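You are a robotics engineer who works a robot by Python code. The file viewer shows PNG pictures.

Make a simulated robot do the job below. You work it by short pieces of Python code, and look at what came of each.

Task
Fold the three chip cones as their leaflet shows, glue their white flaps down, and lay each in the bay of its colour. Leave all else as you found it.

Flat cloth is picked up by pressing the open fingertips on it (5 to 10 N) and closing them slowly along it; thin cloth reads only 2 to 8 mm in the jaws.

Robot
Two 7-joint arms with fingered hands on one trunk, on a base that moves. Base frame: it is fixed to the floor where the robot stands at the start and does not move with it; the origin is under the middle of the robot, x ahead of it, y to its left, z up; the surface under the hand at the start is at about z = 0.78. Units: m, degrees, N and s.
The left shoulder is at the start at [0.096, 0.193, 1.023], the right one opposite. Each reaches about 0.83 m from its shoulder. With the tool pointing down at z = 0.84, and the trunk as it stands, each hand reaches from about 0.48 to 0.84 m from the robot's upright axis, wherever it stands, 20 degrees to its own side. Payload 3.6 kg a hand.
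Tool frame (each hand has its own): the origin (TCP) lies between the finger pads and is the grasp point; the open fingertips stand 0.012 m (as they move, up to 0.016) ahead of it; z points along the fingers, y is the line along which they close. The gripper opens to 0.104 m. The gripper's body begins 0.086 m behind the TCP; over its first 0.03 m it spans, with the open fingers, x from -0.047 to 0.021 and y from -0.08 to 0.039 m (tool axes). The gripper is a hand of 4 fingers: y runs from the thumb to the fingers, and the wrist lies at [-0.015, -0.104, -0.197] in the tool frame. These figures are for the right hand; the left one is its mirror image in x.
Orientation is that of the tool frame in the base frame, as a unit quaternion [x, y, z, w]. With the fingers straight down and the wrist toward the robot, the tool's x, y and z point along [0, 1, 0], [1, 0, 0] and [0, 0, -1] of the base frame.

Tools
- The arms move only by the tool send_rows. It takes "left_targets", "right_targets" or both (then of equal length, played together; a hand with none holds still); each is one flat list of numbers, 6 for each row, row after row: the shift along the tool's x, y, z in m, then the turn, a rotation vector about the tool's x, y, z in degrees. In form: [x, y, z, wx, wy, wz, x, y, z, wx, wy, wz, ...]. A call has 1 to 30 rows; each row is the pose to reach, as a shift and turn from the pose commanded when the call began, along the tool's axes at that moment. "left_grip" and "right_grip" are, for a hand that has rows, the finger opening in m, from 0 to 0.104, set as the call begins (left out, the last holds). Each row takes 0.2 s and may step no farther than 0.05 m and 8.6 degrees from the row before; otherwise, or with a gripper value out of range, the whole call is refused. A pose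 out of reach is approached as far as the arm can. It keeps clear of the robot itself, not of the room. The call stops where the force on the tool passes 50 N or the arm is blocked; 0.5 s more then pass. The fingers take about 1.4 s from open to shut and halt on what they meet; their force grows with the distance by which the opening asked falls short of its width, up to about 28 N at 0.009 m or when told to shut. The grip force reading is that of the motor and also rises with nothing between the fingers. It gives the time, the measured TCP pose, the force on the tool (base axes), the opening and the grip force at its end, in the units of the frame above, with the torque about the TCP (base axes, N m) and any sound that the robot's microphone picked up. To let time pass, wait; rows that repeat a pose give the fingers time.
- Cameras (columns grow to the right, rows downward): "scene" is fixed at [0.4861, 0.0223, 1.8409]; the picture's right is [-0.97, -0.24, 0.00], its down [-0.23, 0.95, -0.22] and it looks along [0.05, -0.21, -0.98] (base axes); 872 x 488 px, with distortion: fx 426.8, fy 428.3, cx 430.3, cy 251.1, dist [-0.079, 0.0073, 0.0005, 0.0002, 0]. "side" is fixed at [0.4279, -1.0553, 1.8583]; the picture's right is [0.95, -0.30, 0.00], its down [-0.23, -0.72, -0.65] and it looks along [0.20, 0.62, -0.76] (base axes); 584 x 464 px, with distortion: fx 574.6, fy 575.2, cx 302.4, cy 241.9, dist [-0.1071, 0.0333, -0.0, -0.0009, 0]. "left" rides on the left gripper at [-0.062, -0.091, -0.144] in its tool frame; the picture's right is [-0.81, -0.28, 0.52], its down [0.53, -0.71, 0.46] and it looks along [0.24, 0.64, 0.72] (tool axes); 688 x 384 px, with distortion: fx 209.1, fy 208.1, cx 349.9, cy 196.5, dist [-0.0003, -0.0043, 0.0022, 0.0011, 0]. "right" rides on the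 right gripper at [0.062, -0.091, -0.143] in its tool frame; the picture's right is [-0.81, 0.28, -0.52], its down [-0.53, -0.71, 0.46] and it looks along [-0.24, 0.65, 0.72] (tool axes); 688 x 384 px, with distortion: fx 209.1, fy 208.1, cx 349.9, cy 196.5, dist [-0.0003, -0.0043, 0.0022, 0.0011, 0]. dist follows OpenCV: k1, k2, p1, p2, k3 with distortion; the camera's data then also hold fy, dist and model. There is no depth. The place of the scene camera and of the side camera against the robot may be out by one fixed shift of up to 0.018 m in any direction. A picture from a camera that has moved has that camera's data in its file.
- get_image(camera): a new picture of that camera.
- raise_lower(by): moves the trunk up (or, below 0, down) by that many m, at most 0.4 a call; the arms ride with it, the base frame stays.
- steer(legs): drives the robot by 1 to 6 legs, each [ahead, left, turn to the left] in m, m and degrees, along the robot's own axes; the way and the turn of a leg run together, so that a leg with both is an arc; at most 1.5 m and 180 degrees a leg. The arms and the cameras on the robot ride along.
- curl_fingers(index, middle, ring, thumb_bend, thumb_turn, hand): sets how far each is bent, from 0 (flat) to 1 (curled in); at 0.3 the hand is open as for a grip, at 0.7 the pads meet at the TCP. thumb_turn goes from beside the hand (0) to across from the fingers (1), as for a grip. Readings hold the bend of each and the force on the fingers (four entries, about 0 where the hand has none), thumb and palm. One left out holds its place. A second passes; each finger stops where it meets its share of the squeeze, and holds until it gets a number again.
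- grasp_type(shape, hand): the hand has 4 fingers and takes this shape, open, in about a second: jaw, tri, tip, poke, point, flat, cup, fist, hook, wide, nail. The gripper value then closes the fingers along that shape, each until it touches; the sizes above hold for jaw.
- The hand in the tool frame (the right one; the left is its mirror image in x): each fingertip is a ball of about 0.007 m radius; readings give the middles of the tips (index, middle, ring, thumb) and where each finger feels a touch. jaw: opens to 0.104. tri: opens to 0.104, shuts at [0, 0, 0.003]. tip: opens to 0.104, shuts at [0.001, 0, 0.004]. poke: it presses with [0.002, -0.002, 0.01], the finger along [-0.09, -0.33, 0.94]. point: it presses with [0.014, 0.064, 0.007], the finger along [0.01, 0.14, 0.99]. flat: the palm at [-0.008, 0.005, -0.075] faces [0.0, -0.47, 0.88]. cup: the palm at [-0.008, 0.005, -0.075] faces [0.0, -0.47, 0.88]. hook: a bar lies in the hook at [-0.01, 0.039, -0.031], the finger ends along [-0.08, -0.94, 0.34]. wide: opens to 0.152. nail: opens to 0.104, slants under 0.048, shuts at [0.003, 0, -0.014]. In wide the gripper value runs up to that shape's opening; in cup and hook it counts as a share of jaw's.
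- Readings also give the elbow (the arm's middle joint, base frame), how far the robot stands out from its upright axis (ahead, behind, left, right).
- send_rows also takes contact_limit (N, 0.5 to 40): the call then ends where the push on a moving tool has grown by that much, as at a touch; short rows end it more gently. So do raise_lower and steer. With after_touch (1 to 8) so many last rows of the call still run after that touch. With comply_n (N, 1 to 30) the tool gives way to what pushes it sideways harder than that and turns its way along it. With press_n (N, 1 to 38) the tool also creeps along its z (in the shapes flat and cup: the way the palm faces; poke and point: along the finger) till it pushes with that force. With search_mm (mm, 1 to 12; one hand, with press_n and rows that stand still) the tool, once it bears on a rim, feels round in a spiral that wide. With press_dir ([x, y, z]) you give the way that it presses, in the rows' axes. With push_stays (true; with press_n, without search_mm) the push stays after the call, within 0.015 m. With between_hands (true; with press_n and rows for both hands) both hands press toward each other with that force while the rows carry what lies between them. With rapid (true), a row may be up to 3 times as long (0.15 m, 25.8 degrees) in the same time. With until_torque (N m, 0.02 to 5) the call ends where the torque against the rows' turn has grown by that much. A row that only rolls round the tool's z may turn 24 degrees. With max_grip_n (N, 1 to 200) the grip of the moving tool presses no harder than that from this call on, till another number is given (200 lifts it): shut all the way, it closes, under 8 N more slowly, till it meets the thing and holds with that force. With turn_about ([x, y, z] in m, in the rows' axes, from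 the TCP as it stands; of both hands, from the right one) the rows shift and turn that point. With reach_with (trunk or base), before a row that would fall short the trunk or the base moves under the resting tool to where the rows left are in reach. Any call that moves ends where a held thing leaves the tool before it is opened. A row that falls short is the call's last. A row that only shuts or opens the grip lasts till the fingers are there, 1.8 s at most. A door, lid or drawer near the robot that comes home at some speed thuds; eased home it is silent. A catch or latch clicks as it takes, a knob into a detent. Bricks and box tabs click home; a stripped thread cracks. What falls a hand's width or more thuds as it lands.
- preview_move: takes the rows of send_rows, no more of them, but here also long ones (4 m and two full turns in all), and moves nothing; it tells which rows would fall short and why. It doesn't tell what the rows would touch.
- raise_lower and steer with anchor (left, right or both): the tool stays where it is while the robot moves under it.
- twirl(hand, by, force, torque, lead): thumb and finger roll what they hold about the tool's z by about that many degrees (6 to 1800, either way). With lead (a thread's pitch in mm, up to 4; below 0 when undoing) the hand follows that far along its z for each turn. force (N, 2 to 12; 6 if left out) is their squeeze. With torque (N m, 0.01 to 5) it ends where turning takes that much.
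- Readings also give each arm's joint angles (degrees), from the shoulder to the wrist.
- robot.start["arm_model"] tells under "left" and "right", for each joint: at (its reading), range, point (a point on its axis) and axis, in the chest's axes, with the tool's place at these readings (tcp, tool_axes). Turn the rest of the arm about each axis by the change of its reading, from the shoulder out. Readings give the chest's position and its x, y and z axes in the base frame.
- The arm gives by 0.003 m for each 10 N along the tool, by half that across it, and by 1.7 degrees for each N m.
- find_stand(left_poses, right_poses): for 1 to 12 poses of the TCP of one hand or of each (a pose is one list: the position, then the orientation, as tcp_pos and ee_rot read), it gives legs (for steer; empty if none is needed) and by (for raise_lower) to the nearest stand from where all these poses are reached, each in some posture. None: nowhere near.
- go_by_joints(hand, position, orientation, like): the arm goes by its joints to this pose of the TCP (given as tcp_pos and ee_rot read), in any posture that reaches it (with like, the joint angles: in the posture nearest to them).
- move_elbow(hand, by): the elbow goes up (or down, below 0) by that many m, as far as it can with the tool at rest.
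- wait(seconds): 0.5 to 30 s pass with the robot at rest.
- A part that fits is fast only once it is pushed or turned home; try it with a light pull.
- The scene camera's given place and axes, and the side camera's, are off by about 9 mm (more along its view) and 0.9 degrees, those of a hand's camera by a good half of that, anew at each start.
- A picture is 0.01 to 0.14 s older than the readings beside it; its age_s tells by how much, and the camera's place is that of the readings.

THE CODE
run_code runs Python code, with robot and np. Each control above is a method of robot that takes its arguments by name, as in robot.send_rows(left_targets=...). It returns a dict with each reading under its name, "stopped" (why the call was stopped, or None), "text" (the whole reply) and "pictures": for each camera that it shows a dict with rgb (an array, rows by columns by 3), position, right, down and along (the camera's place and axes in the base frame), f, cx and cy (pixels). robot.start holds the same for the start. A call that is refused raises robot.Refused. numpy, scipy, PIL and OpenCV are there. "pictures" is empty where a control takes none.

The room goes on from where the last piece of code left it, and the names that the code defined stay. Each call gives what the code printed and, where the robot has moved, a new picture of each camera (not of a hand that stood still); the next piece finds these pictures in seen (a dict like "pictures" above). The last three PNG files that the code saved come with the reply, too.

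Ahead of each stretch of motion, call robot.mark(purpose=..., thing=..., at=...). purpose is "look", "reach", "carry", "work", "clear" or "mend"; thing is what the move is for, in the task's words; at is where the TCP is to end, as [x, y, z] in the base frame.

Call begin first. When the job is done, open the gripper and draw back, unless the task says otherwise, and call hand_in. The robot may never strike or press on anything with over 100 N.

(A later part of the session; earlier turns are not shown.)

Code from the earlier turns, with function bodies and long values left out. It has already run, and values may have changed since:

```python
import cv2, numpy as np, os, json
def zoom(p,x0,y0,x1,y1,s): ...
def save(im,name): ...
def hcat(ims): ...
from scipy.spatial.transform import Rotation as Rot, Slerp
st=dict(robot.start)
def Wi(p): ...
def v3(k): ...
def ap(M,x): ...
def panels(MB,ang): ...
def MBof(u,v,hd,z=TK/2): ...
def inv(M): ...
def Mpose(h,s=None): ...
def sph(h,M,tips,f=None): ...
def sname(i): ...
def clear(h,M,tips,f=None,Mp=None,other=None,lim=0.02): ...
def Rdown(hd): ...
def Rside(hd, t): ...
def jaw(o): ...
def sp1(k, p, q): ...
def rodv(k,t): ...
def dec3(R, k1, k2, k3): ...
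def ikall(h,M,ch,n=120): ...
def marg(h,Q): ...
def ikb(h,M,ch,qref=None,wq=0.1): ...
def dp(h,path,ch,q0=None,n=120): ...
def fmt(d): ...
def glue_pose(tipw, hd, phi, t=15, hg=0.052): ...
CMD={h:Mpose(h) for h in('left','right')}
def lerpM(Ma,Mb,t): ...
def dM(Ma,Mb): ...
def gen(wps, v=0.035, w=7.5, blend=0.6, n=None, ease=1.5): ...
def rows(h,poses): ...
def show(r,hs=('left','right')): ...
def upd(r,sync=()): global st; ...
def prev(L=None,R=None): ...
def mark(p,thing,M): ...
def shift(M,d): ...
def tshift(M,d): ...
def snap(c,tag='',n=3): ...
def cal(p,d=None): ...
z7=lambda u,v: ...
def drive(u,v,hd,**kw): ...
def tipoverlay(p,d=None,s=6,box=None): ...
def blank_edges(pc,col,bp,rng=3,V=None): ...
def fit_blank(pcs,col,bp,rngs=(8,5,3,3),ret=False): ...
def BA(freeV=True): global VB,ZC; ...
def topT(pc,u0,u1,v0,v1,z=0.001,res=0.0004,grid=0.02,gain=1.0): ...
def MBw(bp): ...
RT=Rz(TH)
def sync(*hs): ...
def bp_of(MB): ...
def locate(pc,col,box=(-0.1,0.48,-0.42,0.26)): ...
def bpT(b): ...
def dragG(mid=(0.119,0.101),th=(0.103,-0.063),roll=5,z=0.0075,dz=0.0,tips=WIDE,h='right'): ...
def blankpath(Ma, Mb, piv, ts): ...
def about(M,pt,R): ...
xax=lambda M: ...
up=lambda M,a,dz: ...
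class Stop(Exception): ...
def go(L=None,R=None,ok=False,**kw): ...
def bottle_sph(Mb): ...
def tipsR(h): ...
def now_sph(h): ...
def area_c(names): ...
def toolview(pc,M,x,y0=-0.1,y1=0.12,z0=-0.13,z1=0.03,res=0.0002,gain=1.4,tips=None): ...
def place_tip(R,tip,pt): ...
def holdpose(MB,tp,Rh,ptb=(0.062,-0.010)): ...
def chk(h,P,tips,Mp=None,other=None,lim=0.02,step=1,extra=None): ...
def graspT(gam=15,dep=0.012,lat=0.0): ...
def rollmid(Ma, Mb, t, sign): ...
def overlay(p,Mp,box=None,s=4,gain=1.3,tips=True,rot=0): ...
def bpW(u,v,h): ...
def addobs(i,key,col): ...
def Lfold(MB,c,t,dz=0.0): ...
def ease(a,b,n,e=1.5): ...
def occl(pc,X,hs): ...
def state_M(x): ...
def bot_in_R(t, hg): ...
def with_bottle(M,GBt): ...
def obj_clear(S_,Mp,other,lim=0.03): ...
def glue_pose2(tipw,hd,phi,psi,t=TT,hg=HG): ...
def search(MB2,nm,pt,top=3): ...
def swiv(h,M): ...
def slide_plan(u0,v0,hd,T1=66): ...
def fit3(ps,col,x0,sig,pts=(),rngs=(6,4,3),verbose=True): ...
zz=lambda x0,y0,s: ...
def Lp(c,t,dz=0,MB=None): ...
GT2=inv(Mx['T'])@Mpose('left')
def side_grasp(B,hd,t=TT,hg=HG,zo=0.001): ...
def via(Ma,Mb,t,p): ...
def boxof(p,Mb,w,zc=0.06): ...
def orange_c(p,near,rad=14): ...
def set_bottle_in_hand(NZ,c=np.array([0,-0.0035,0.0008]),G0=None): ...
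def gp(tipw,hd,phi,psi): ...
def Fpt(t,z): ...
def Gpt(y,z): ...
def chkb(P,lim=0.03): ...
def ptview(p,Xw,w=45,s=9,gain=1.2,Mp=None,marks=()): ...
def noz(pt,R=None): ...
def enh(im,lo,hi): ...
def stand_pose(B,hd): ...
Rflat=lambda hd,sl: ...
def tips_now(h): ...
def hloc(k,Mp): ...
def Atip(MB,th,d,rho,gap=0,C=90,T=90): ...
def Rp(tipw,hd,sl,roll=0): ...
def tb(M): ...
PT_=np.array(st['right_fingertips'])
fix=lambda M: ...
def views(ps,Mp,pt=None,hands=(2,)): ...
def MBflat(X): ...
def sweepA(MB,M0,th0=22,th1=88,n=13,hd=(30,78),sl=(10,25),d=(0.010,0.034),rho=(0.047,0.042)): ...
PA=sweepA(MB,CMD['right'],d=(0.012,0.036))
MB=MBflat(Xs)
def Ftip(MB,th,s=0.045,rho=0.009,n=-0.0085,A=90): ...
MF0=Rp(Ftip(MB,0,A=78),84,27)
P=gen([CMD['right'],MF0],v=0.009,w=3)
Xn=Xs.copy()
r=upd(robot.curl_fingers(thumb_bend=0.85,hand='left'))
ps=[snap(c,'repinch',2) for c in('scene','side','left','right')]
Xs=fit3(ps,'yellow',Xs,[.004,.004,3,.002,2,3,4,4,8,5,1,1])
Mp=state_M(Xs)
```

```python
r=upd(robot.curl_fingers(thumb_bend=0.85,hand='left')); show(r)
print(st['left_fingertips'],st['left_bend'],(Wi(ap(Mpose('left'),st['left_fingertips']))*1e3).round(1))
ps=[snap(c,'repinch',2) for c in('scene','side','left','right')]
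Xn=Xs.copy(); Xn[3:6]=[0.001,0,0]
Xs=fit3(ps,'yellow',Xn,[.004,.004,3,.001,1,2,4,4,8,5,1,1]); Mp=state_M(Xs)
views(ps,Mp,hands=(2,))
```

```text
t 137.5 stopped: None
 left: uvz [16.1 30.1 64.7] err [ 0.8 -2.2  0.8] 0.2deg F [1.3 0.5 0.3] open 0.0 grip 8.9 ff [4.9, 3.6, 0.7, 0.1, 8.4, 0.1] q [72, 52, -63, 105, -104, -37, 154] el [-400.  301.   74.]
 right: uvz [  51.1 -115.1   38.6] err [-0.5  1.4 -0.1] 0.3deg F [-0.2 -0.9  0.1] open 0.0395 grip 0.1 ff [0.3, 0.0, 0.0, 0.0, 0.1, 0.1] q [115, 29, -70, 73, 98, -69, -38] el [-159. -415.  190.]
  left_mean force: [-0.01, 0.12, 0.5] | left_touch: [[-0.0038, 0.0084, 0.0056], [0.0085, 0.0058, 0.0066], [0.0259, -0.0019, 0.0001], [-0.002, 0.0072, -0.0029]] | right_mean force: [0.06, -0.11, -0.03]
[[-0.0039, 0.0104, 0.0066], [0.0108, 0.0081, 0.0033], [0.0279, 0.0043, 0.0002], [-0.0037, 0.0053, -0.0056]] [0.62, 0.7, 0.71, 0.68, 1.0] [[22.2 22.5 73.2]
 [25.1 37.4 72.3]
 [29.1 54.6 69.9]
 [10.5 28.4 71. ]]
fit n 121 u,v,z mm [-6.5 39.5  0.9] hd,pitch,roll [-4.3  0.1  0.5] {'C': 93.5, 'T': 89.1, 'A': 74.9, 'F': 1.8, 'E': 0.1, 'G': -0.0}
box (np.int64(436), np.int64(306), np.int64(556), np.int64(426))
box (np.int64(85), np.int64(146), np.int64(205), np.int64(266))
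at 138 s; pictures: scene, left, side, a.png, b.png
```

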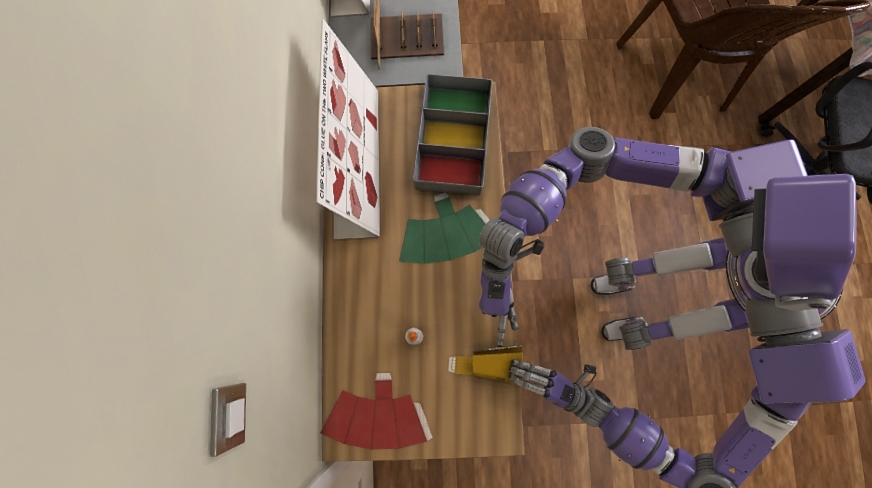

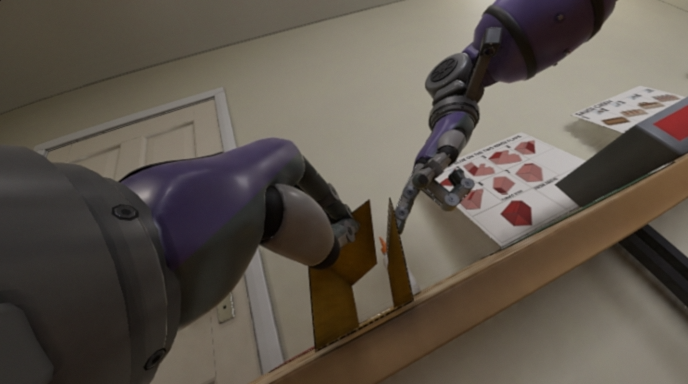

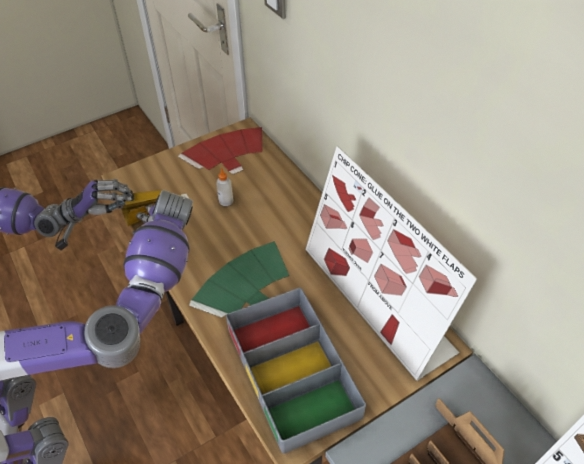

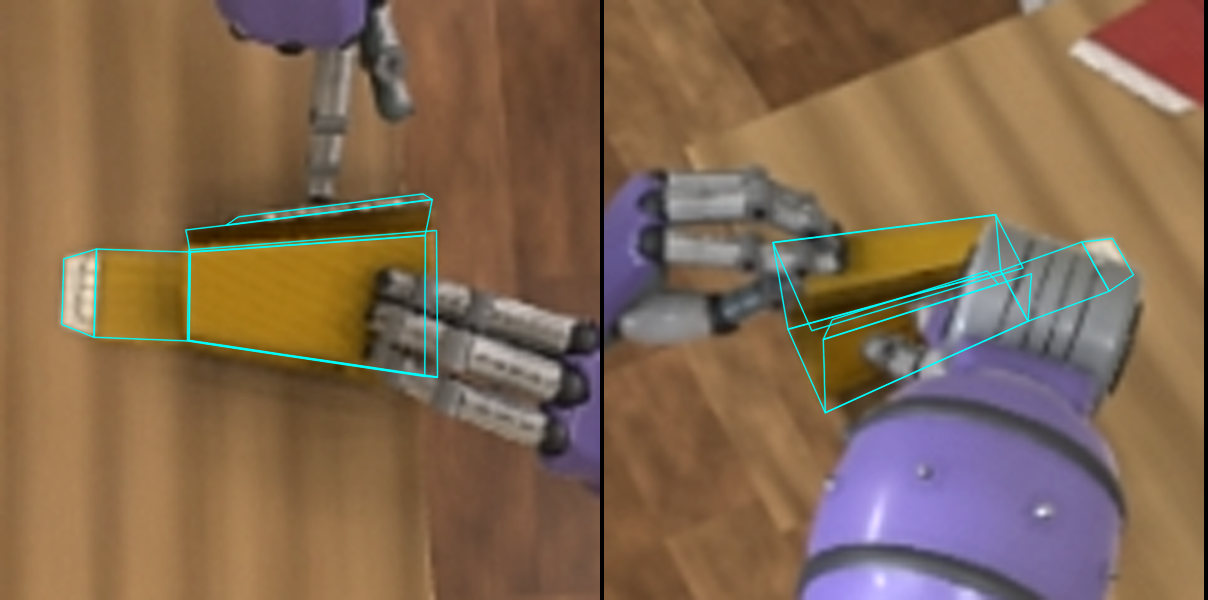

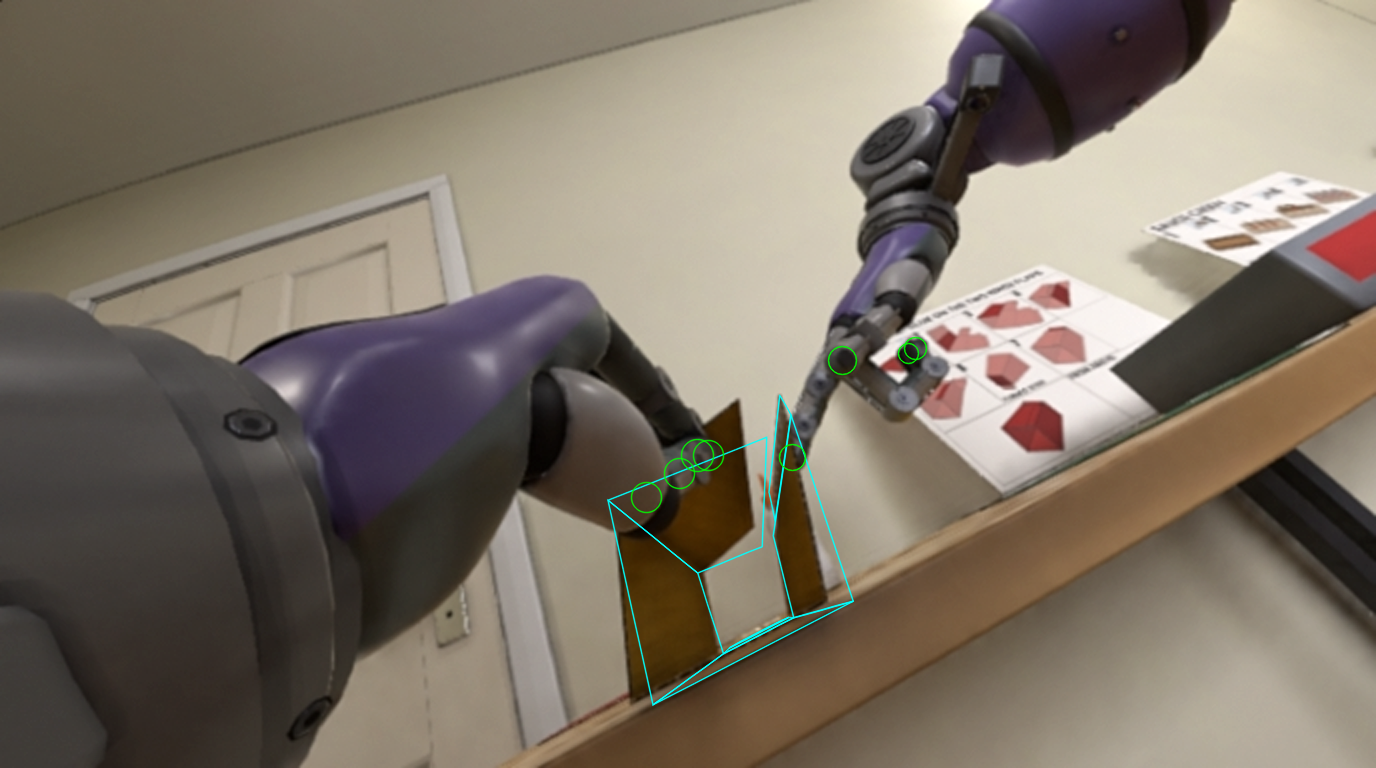

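```python
mark('mend','yellow chip cone: top panel',CMD['left'])
r=go(L=[CMD['left']],left_grip=0.0,max_grip_n=18)
print(st['left_fingertips'],st['left_bend'],(Wi(ap(Mpose('left'),st['left_fingertips']))*1e3).round(1))
ps=[snap(c,'repinch',2) for c in('scene','side','left','right')]
Xn=Xs.copy(); Xn[1]=0.046; Xn[6]=100; Xn[7]=80; Xn[8]=68
Xs=fit3(ps,'yellow',Xn,[.004,.006,3,.001,1,2,6,6,8,5,1,1],rngs=(10,7,4,3)); Mp=state_M(Xs)
views(ps,Mp,hands=(2,))
```

```text
t 138.5 stopped: None
 left: uvz [16.1 30.  64.2] err [ 0.7 -2.3  0.3] 0.1deg F [-0.1  0.9 -0.9] open 0.0 grip 17.8 ff [12.2, 2.2, 1.3, 0.0, 15.4, 0.0] q [72, 52, -63, 105, -103, -37, 154] el [-400.  301.   74.]
  left_mean force: [0.12, 0.24, 0.63] | left_touch: [[-0.0058, 0.0007, 0.004], [0.0101, -0.001, 0.0019], [0.0269, -0.0028, 0.0006], [-0.0033, -0.0007, 0.0002]] | right_mean force: [-0.28, -0.09, -0.44] | left joints allow a turn about the tool's z of: [120.0, -200.0]
[[-0.0057, 0.0017, 0.003], [0.0112, 0.0031, 0.001], [0.0266, 0.0035, 0.0001], [-0.0031, -0.0031, -0.0003]] [0.7, 0.71, 0.71, 0.69, 1.0] [[16.6 23.4 65. ]
 [22.4 39.3 67.4]
 [28.3 53.4 68.5]
 [13.9 27.7 61.1]]
fit n 137 u,v,z mm [-6.  52.9  1.2] hd,pitch,roll [-9.8  0.1  2.1] {'C': 99.9, 'T': 75.1, 'A': 70.9, 'F': 1.7, 'E': 0.2, 'G': 0.0}
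box (np.int64(437), np.int64(309), np.int64(557), np.int64(429))
box (np.int64(84), np.int64(144), np.int64(204), np.int64(264))
at 139 s; pictures: scene, side, a.png, b.png
```

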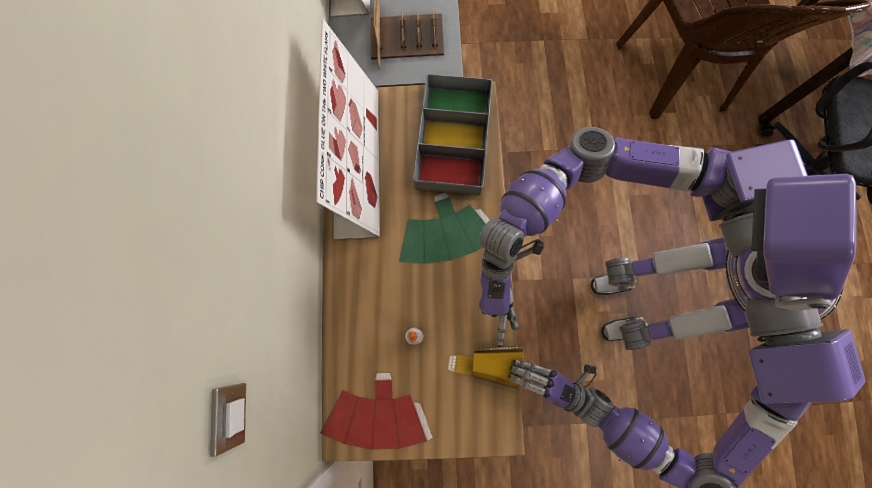

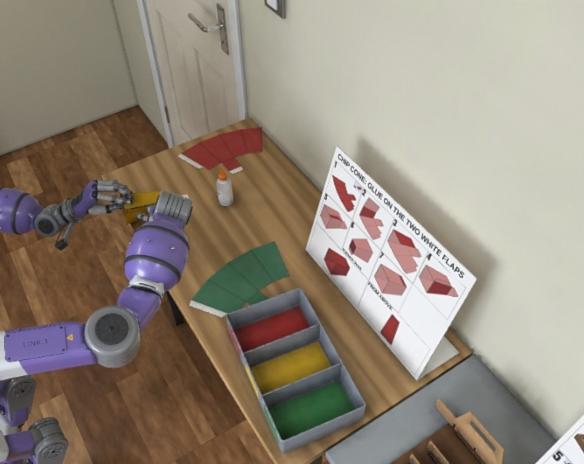

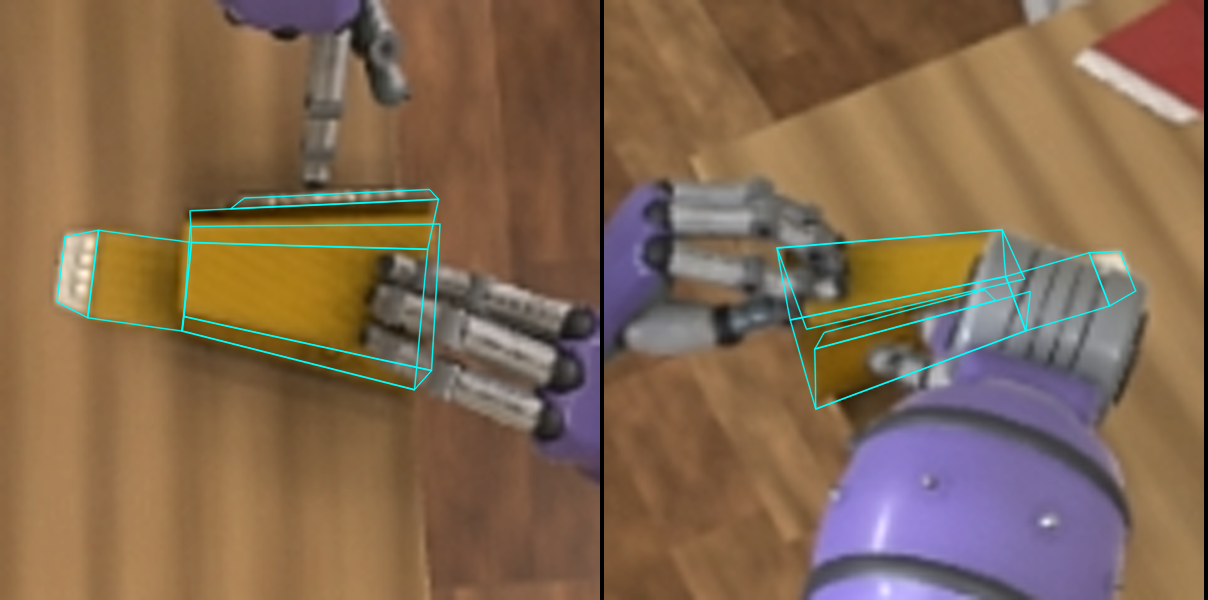

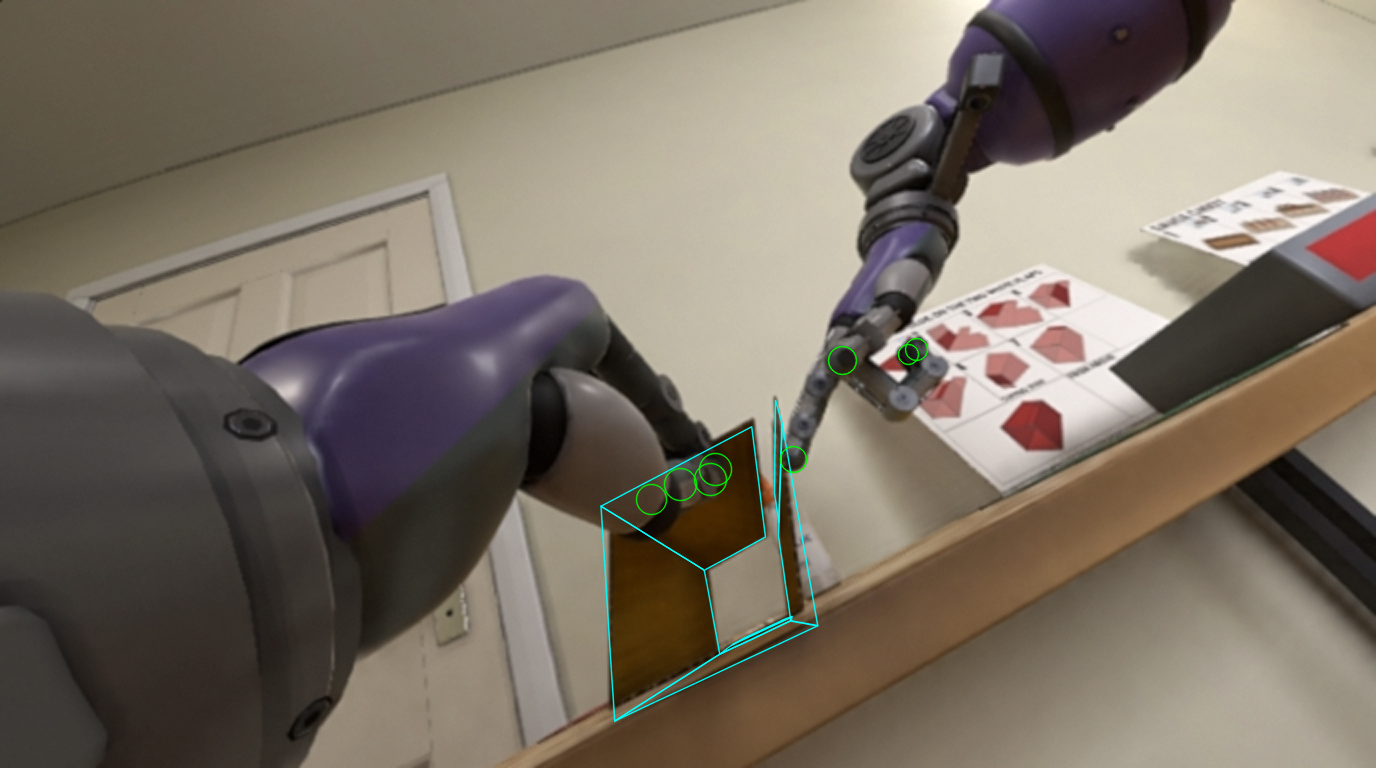

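```python
im=np.clip(zoom(ps[2],280,180,440,380,6)*1.9,0,255).astype(np.uint8); save(im,'a.png')
save(hcat([np.clip(zoom(ps[0],440,335,540,400,10)*1.3,0,255).astype(np.uint8)]),'b.png')
save(np.clip(zoom(ps[3],300,50,440,180,7)*1.5,0,255).astype(np.uint8),'c.png')
```

```text
at 139 s; pictures: a.png, b.png, c.png
```

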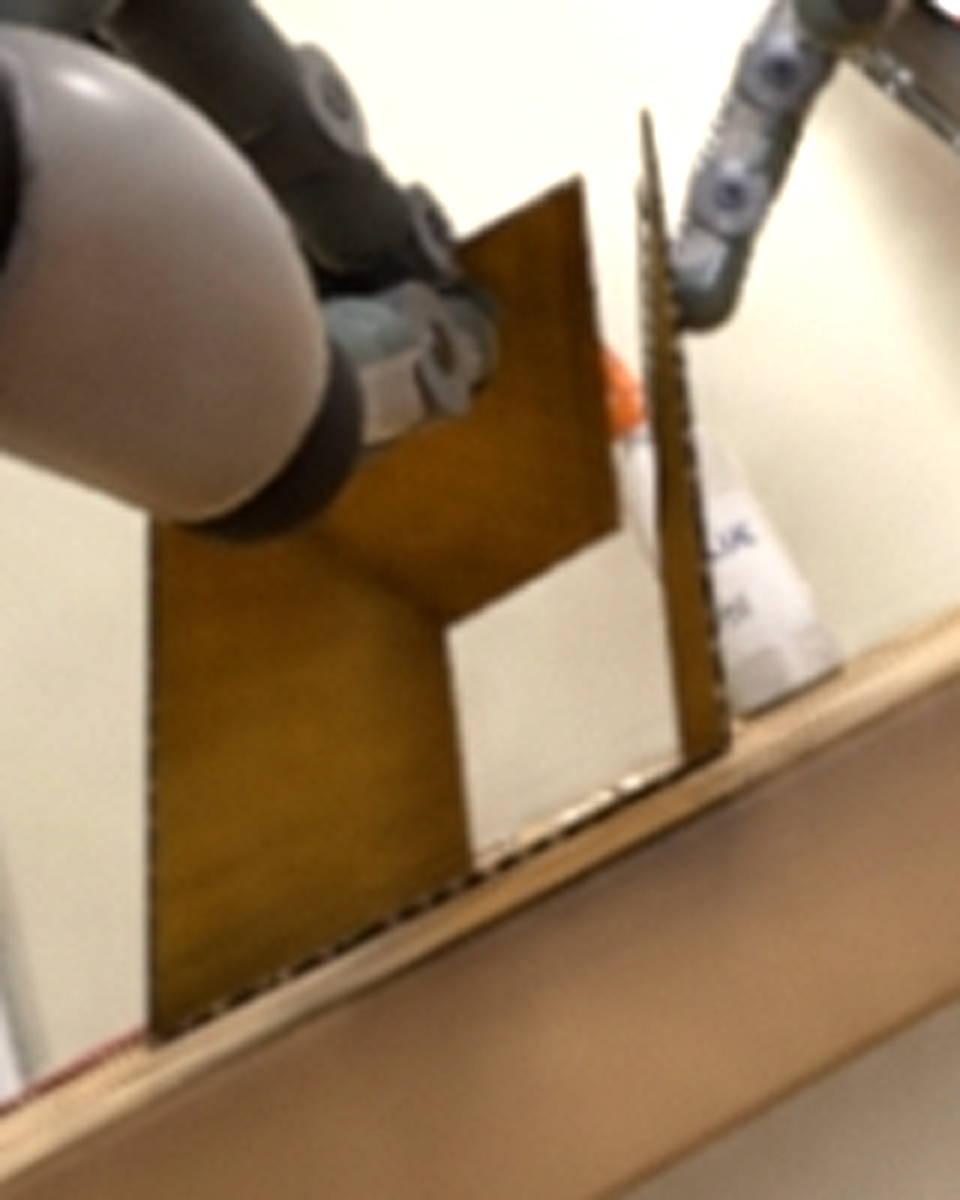

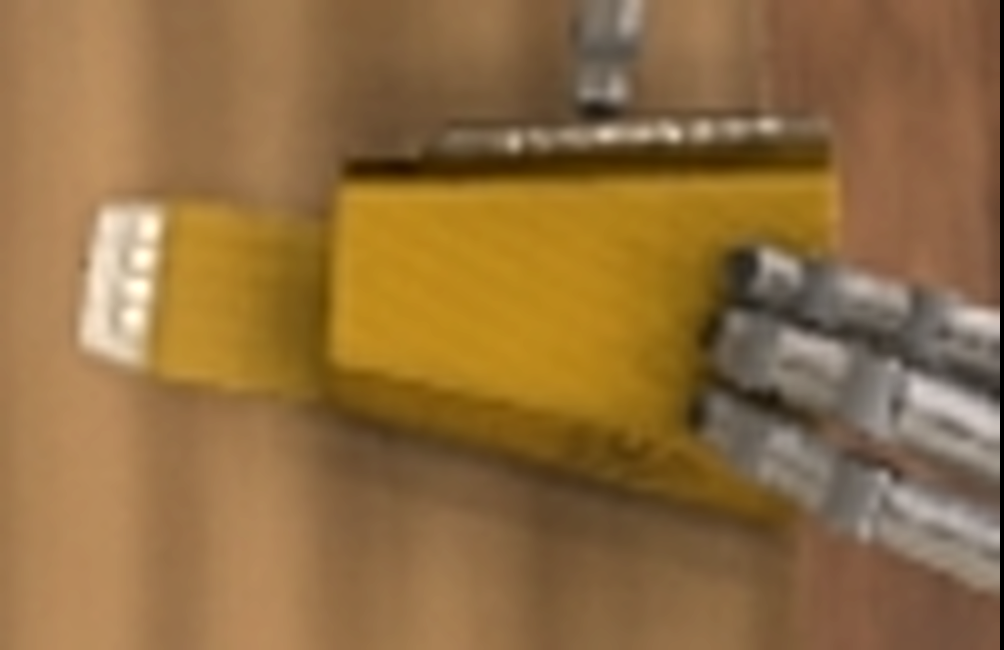

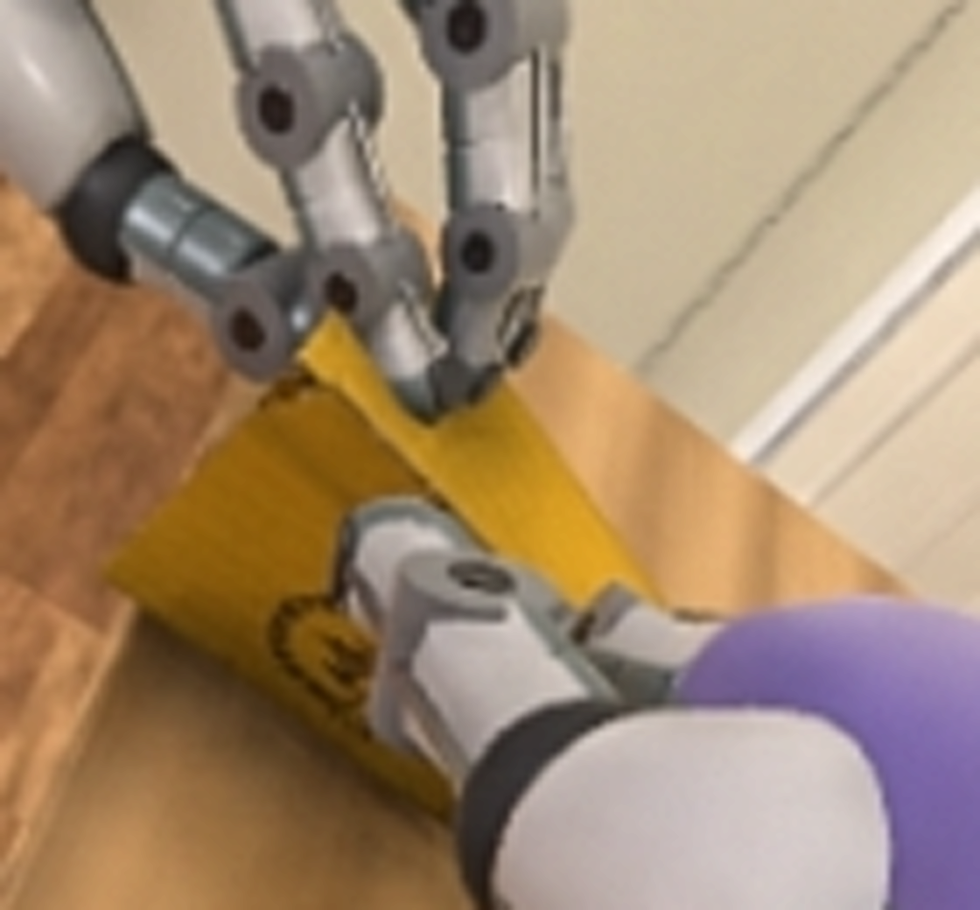

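```python
zl=zz(280,180,6); zs=zz(440,335,10); zr=zz(300,50,7)
pts=[(2,'B','M2',zl(152,1045)),(2,'B','M1',zl(728,748)),(2,'C','N3',zl(445,628)),(2,'T','N4',zl(620,530)),(2,'T','M4',zl(582,175)),(2,'F','F0',zl(645,108)),
 (0,'T','N4',zs(340,180)),(0,'T','N3',zs(330,365)),(0,'T','M4',zs(838,170)),(0,'G','G1',zs(103,205)),(0,'G','G2',zs(78,345)),(0,'B','M2',zs(790,535)),
 (3,'B','M1',zr(105,570)),(3,'T','M4',zr(335,312))]
Xs=fit3(ps,'yellow',Xs,[.01,.01,5,.01,5,5,10,10,10,3,3,3],pts=pts,rngs=(3,)); Mp=state_M(Xs)
views(ps,Mp,hands=(2,3))
for k,vs in(('B',['M1','M2','N1','N2']),('T',['M3','M4','N3','N4']),('A',['M0','N0']),('G',['G1','G2'])):
    print(k,{v:(Wi(ap(Mp[k],v3(v)))*1e3).round(1).tolist() for v in vs})
G3=inv(Mp['T'])@Mpose('left'); print(G3, GT2)
Mi=panels(MBof(-0.003,0.034,-5,0.001),dict(C=90,T=90)); 
for g in(G3,GT2): print(tb(Mi['T']@g), Rot.from_matrix(RT.T@(Mi['T']@g)[:3,:3]@Mpose('left')[:3,:3].T@RT).as_rotvec(degrees=True))
```

```text
fit n 198 u,v,z mm [-5.2 53.9  5.3] hd,pitch,roll [-10.2   2.3   0.2] {'C': 104.6, 'T': 67.8, 'A': 67.4, 'F': 1.1, 'E': 0.2, 'G': 0.0}
box (np.int64(436), np.int64(309), np.int64(556), np.int64(429))
box (np.int64(84), np.int64(143), np.int64(204), np.int64(263))
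B {'M1': [-10.7, 21.5, 5.1], 'M2': [1.2, 86.6, 5.4], 'N1': [103.4, 12.6, 0.6], 'N2': [110.6, 53.9, 0.8]}
T {'M3': [5.3, 68.2, 68.2], 'M4': [-1.6, 3.9, 74.5], 'N3': [113.1, 41.9, 41.7], 'N4': [109.0, 1.4, 45.6]}
A {'M0': [-3.3, -6.1, 67.8], 'N0': [107.9, -5.1, 41.0]}
G {'G1': [164.5, 7.1, -1.6], 'G2': [170.0, 37.5, -1.5]}
[[-0.111   0.0391  0.9931  0.0439]
 [-0.9728  0.2004 -0.1166  0.124 ]
 [-0.2035 -0.9789  0.0158  0.0037]
 [ 0.      0.      0.      1.    ]] [[-0.152   0.0308  0.9879  0.0389]
 [-0.9856  0.0706 -0.1538  0.1242]
 [-0.0745 -0.997   0.0196 -0.0003]
 [ 0.      0.      0.      1.    ]]
[18.5 28.4 58.7] [ 6.3963 -3.409   0.7284]
[14.9 30.4 63.5] [ 0.2432 -0.3328  4.4445]
at 139 s; pictures: a.png, b.png, c.png
```

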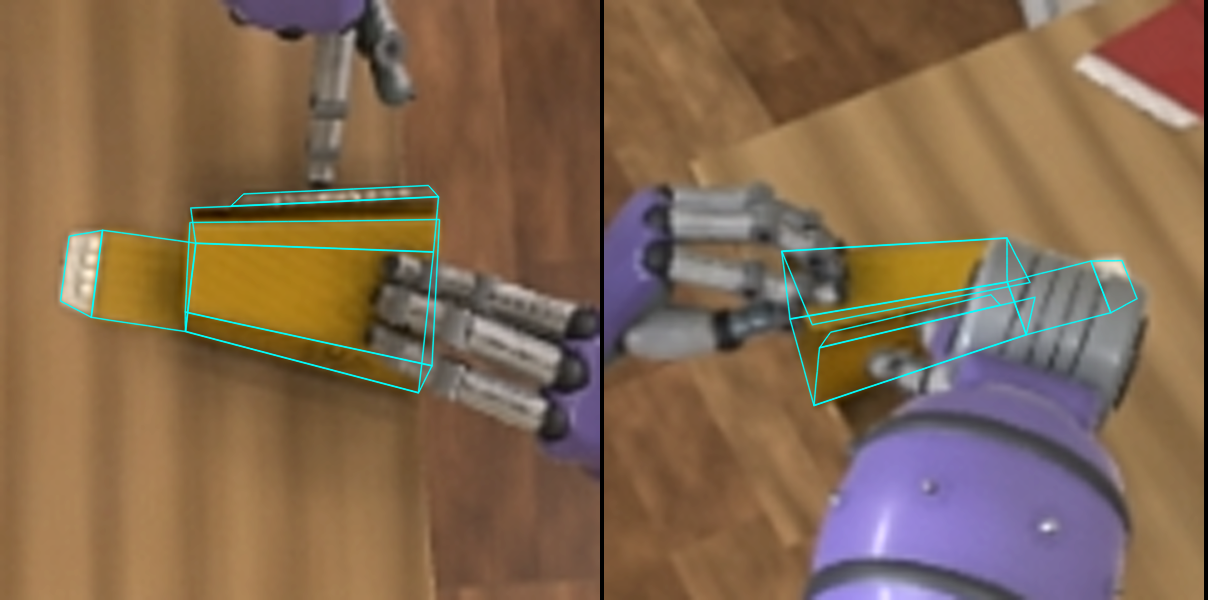

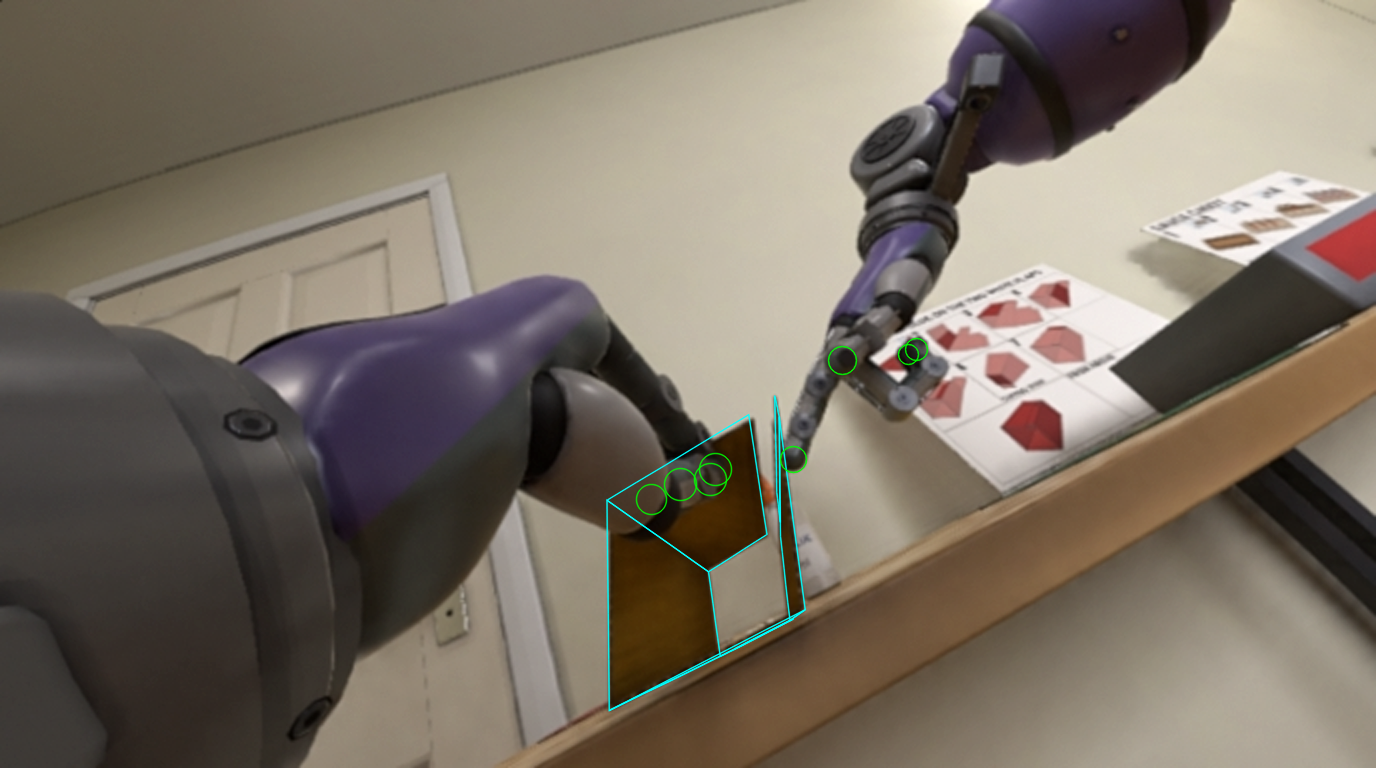

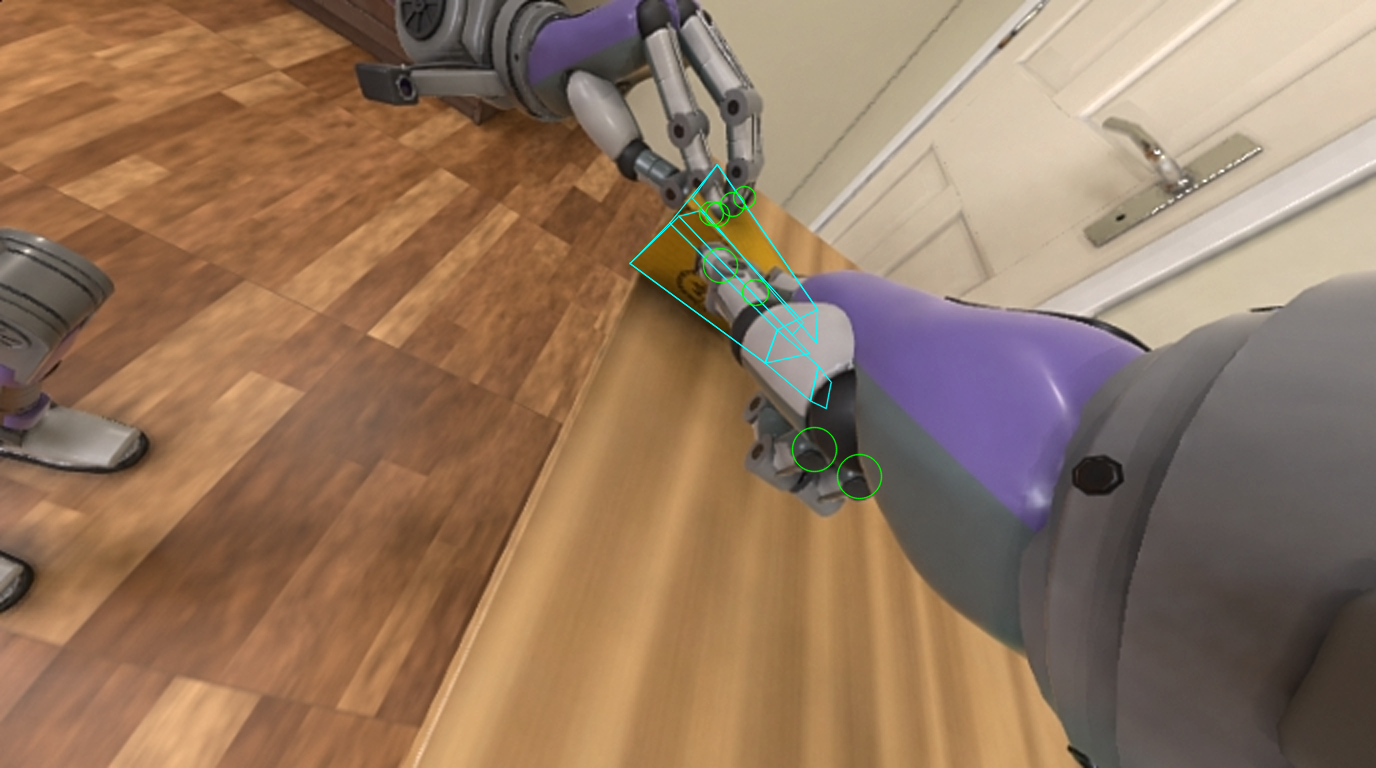

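```python
sync()
MBq=MBof(Xs[0],Xs[1],Xs[2],0.0005)
f=lambda C,T: panels(MBq,dict(C=C,T=T))['T']@G3
P=gen([CMD['left'],f(103,77),f(96,84),f(89,91)],v=0.005,w=2.5)
print([tb(M).tolist() for M in P])
chk('left',P,tipsR('left'),other=now_sph('right'))
mark('mend','yellow chip cone: square it',P[-1])
r=go(L=P+[P[-1]])
ps=[snap(c,'sq',2) for c in('scene','side','left','right')]
Xn=Xs.copy(); Xn[3:8]=[0.001,0,0,91,89]
Xs=fit3(ps,'yellow',Xn,[.004,.006,3,.002,2,2,6,6,8,5,1,1],rngs=(10,7,4,3)); Mp=state_M(Xs)
views(ps,Mp,hands=(2,))
```

```text
[[15.8, 30.2, 63.4], [15.0, 31.1, 61.2], [14.1, 31.9, 58.9], [13.6, 33.3, 57.1], [14.0, 36.9, 57.2], [14.8, 41.4, 57.8], [15.6, 45.9, 58.1], [15.9, 47.4, 58.2]]
left 8 rows margin 10 maxstep 9 (array([  73.,   52.,  -65.,  104., -104.,  -38.,  155.]), array([ 100.,   56., -100.,   98., -103.,  -53.,  162.]))
    
t 141.0 stopped: None
 left: uvz [15.  47.5 58.2] err [-0.9  0.   0. ] 0.4deg F [-0.1 -0.9  2.1] open 0.0 grip 17.7 ff [11.3, 4.4, 1.3, 0.0, 14.9, 0.0] q [78, 55, -69, 99, -118, -40, 168] el [-395.  316.   97.]
  left_touch: [[-0.0057, 0.004, 0.0051], [0.0101, 0.0007, 0.003], [0.0261, -0.0017, 0.0007], [-0.0033, 0.0024, -0.0014]] | left joints allow a turn about the tool's z of: [110.0, -210.0]
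fit n 159 u,v,z mm [-5.6 58.2  0.9] hd,pitch,roll [-11.    0.4  -0.7] {'C': 95.7, 'T': 86.6, 'A': 60.6, 'F': -0.0, 'E': 0.2, 'G': 0.0}
box (np.int64(437), np.int64(311), np.int64(557), np.int64(431))
box (np.int64(83), np.int64(143), np.int64(203), np.int64(263))
at 141 s; pictures: scene, left, side, a.png, b.png
```

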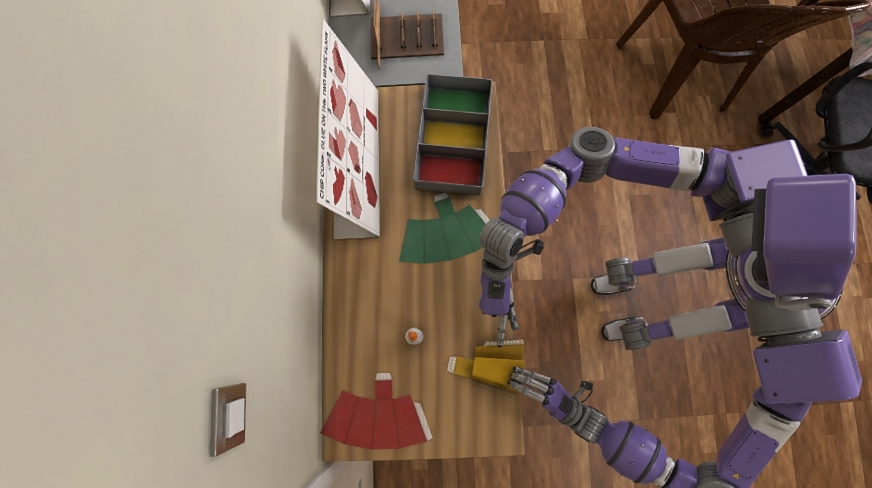

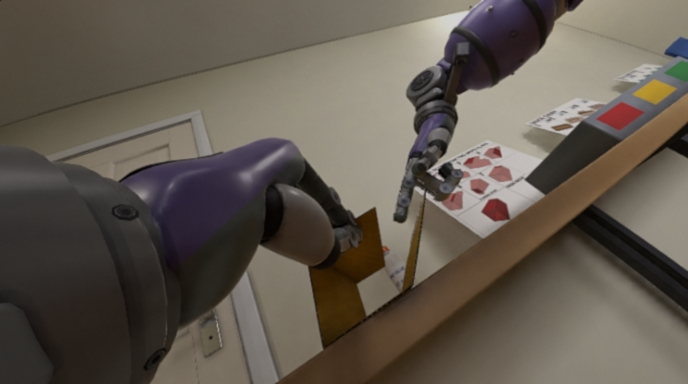

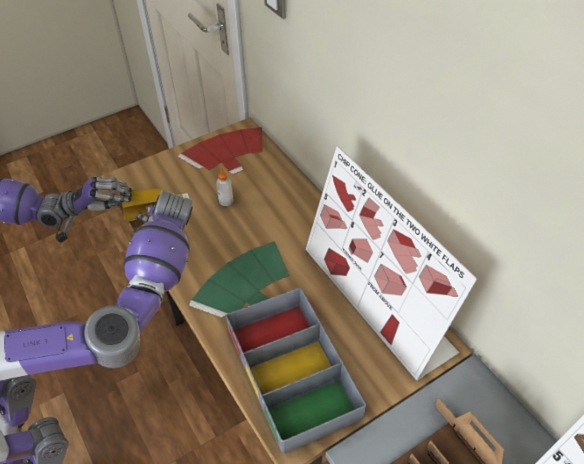

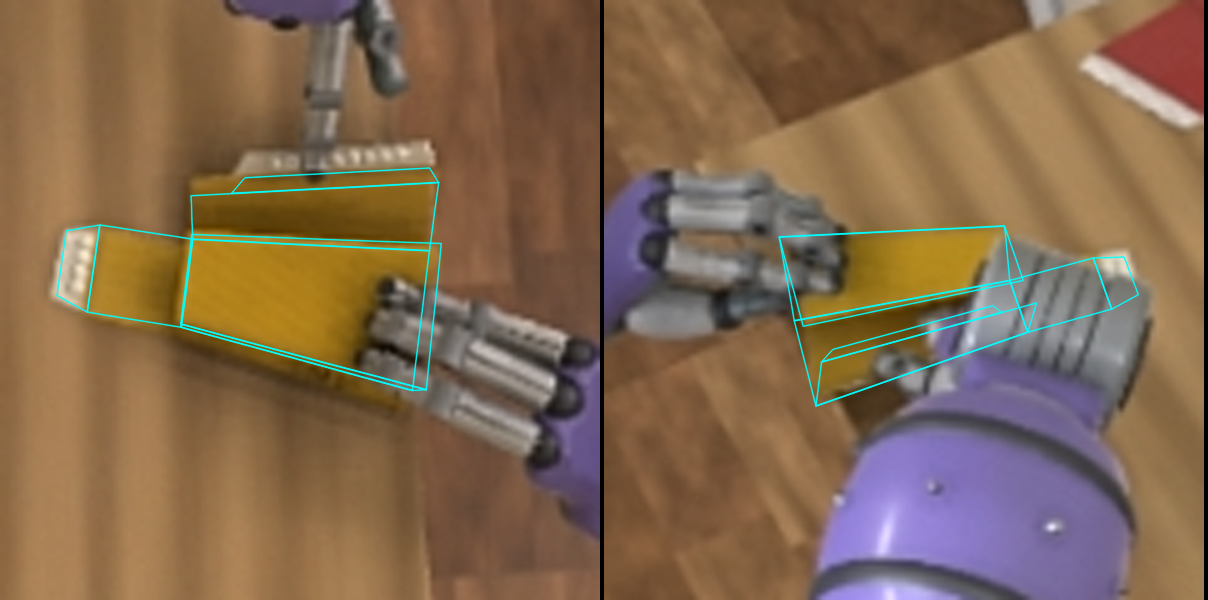

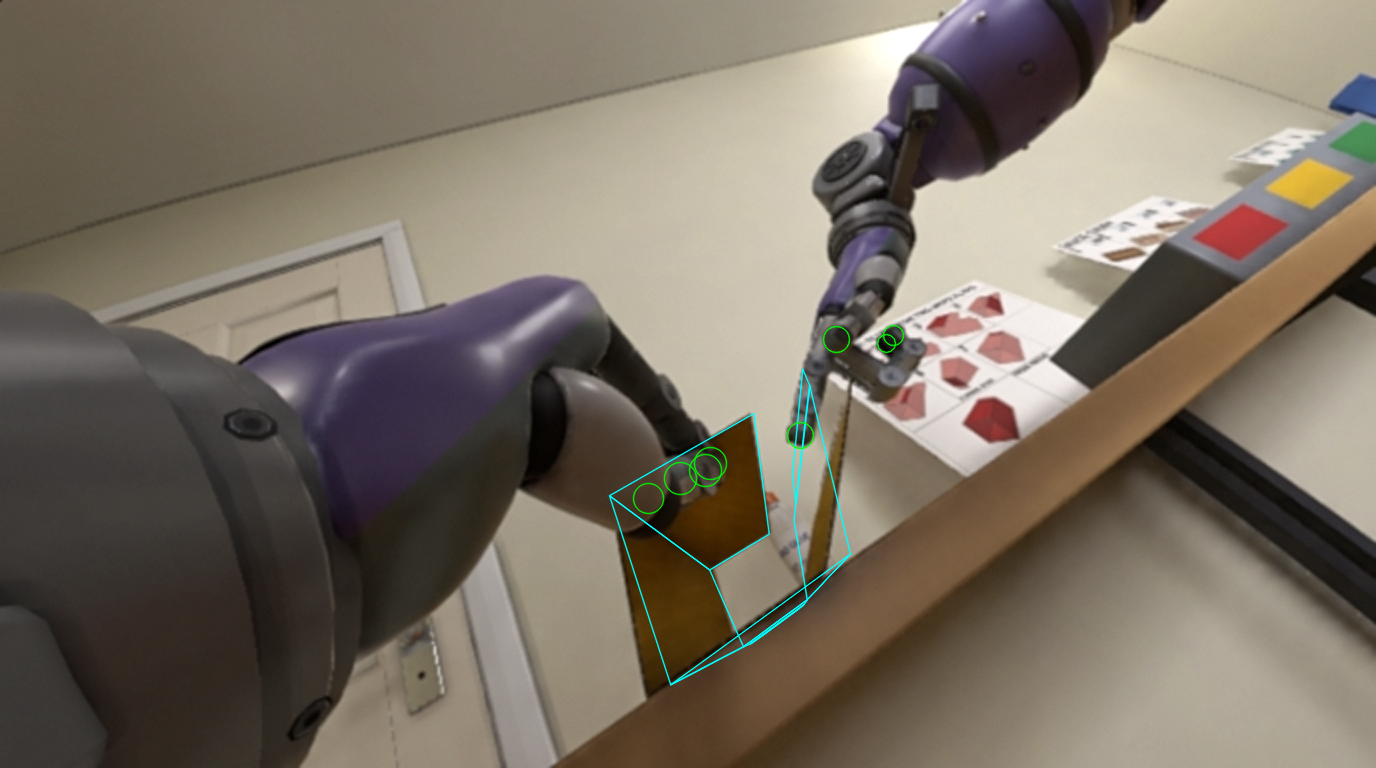

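```python
im=np.clip(zoom(ps[2],280,170,450,370,6)*1.9,0,255).astype(np.uint8); save(im,'a.png')
save(hcat([np.clip(zoom(ps[0],440,330,540,405,10)*1.3,0,255).astype(np.uint8)]),'b.png')
save(np.clip(zoom(ps[3],300,50,440,180,7)*1.5,0,255).astype(np.uint8),'c.png')
```

```text
at 141 s; pictures: a.png, b.png, c.png
```

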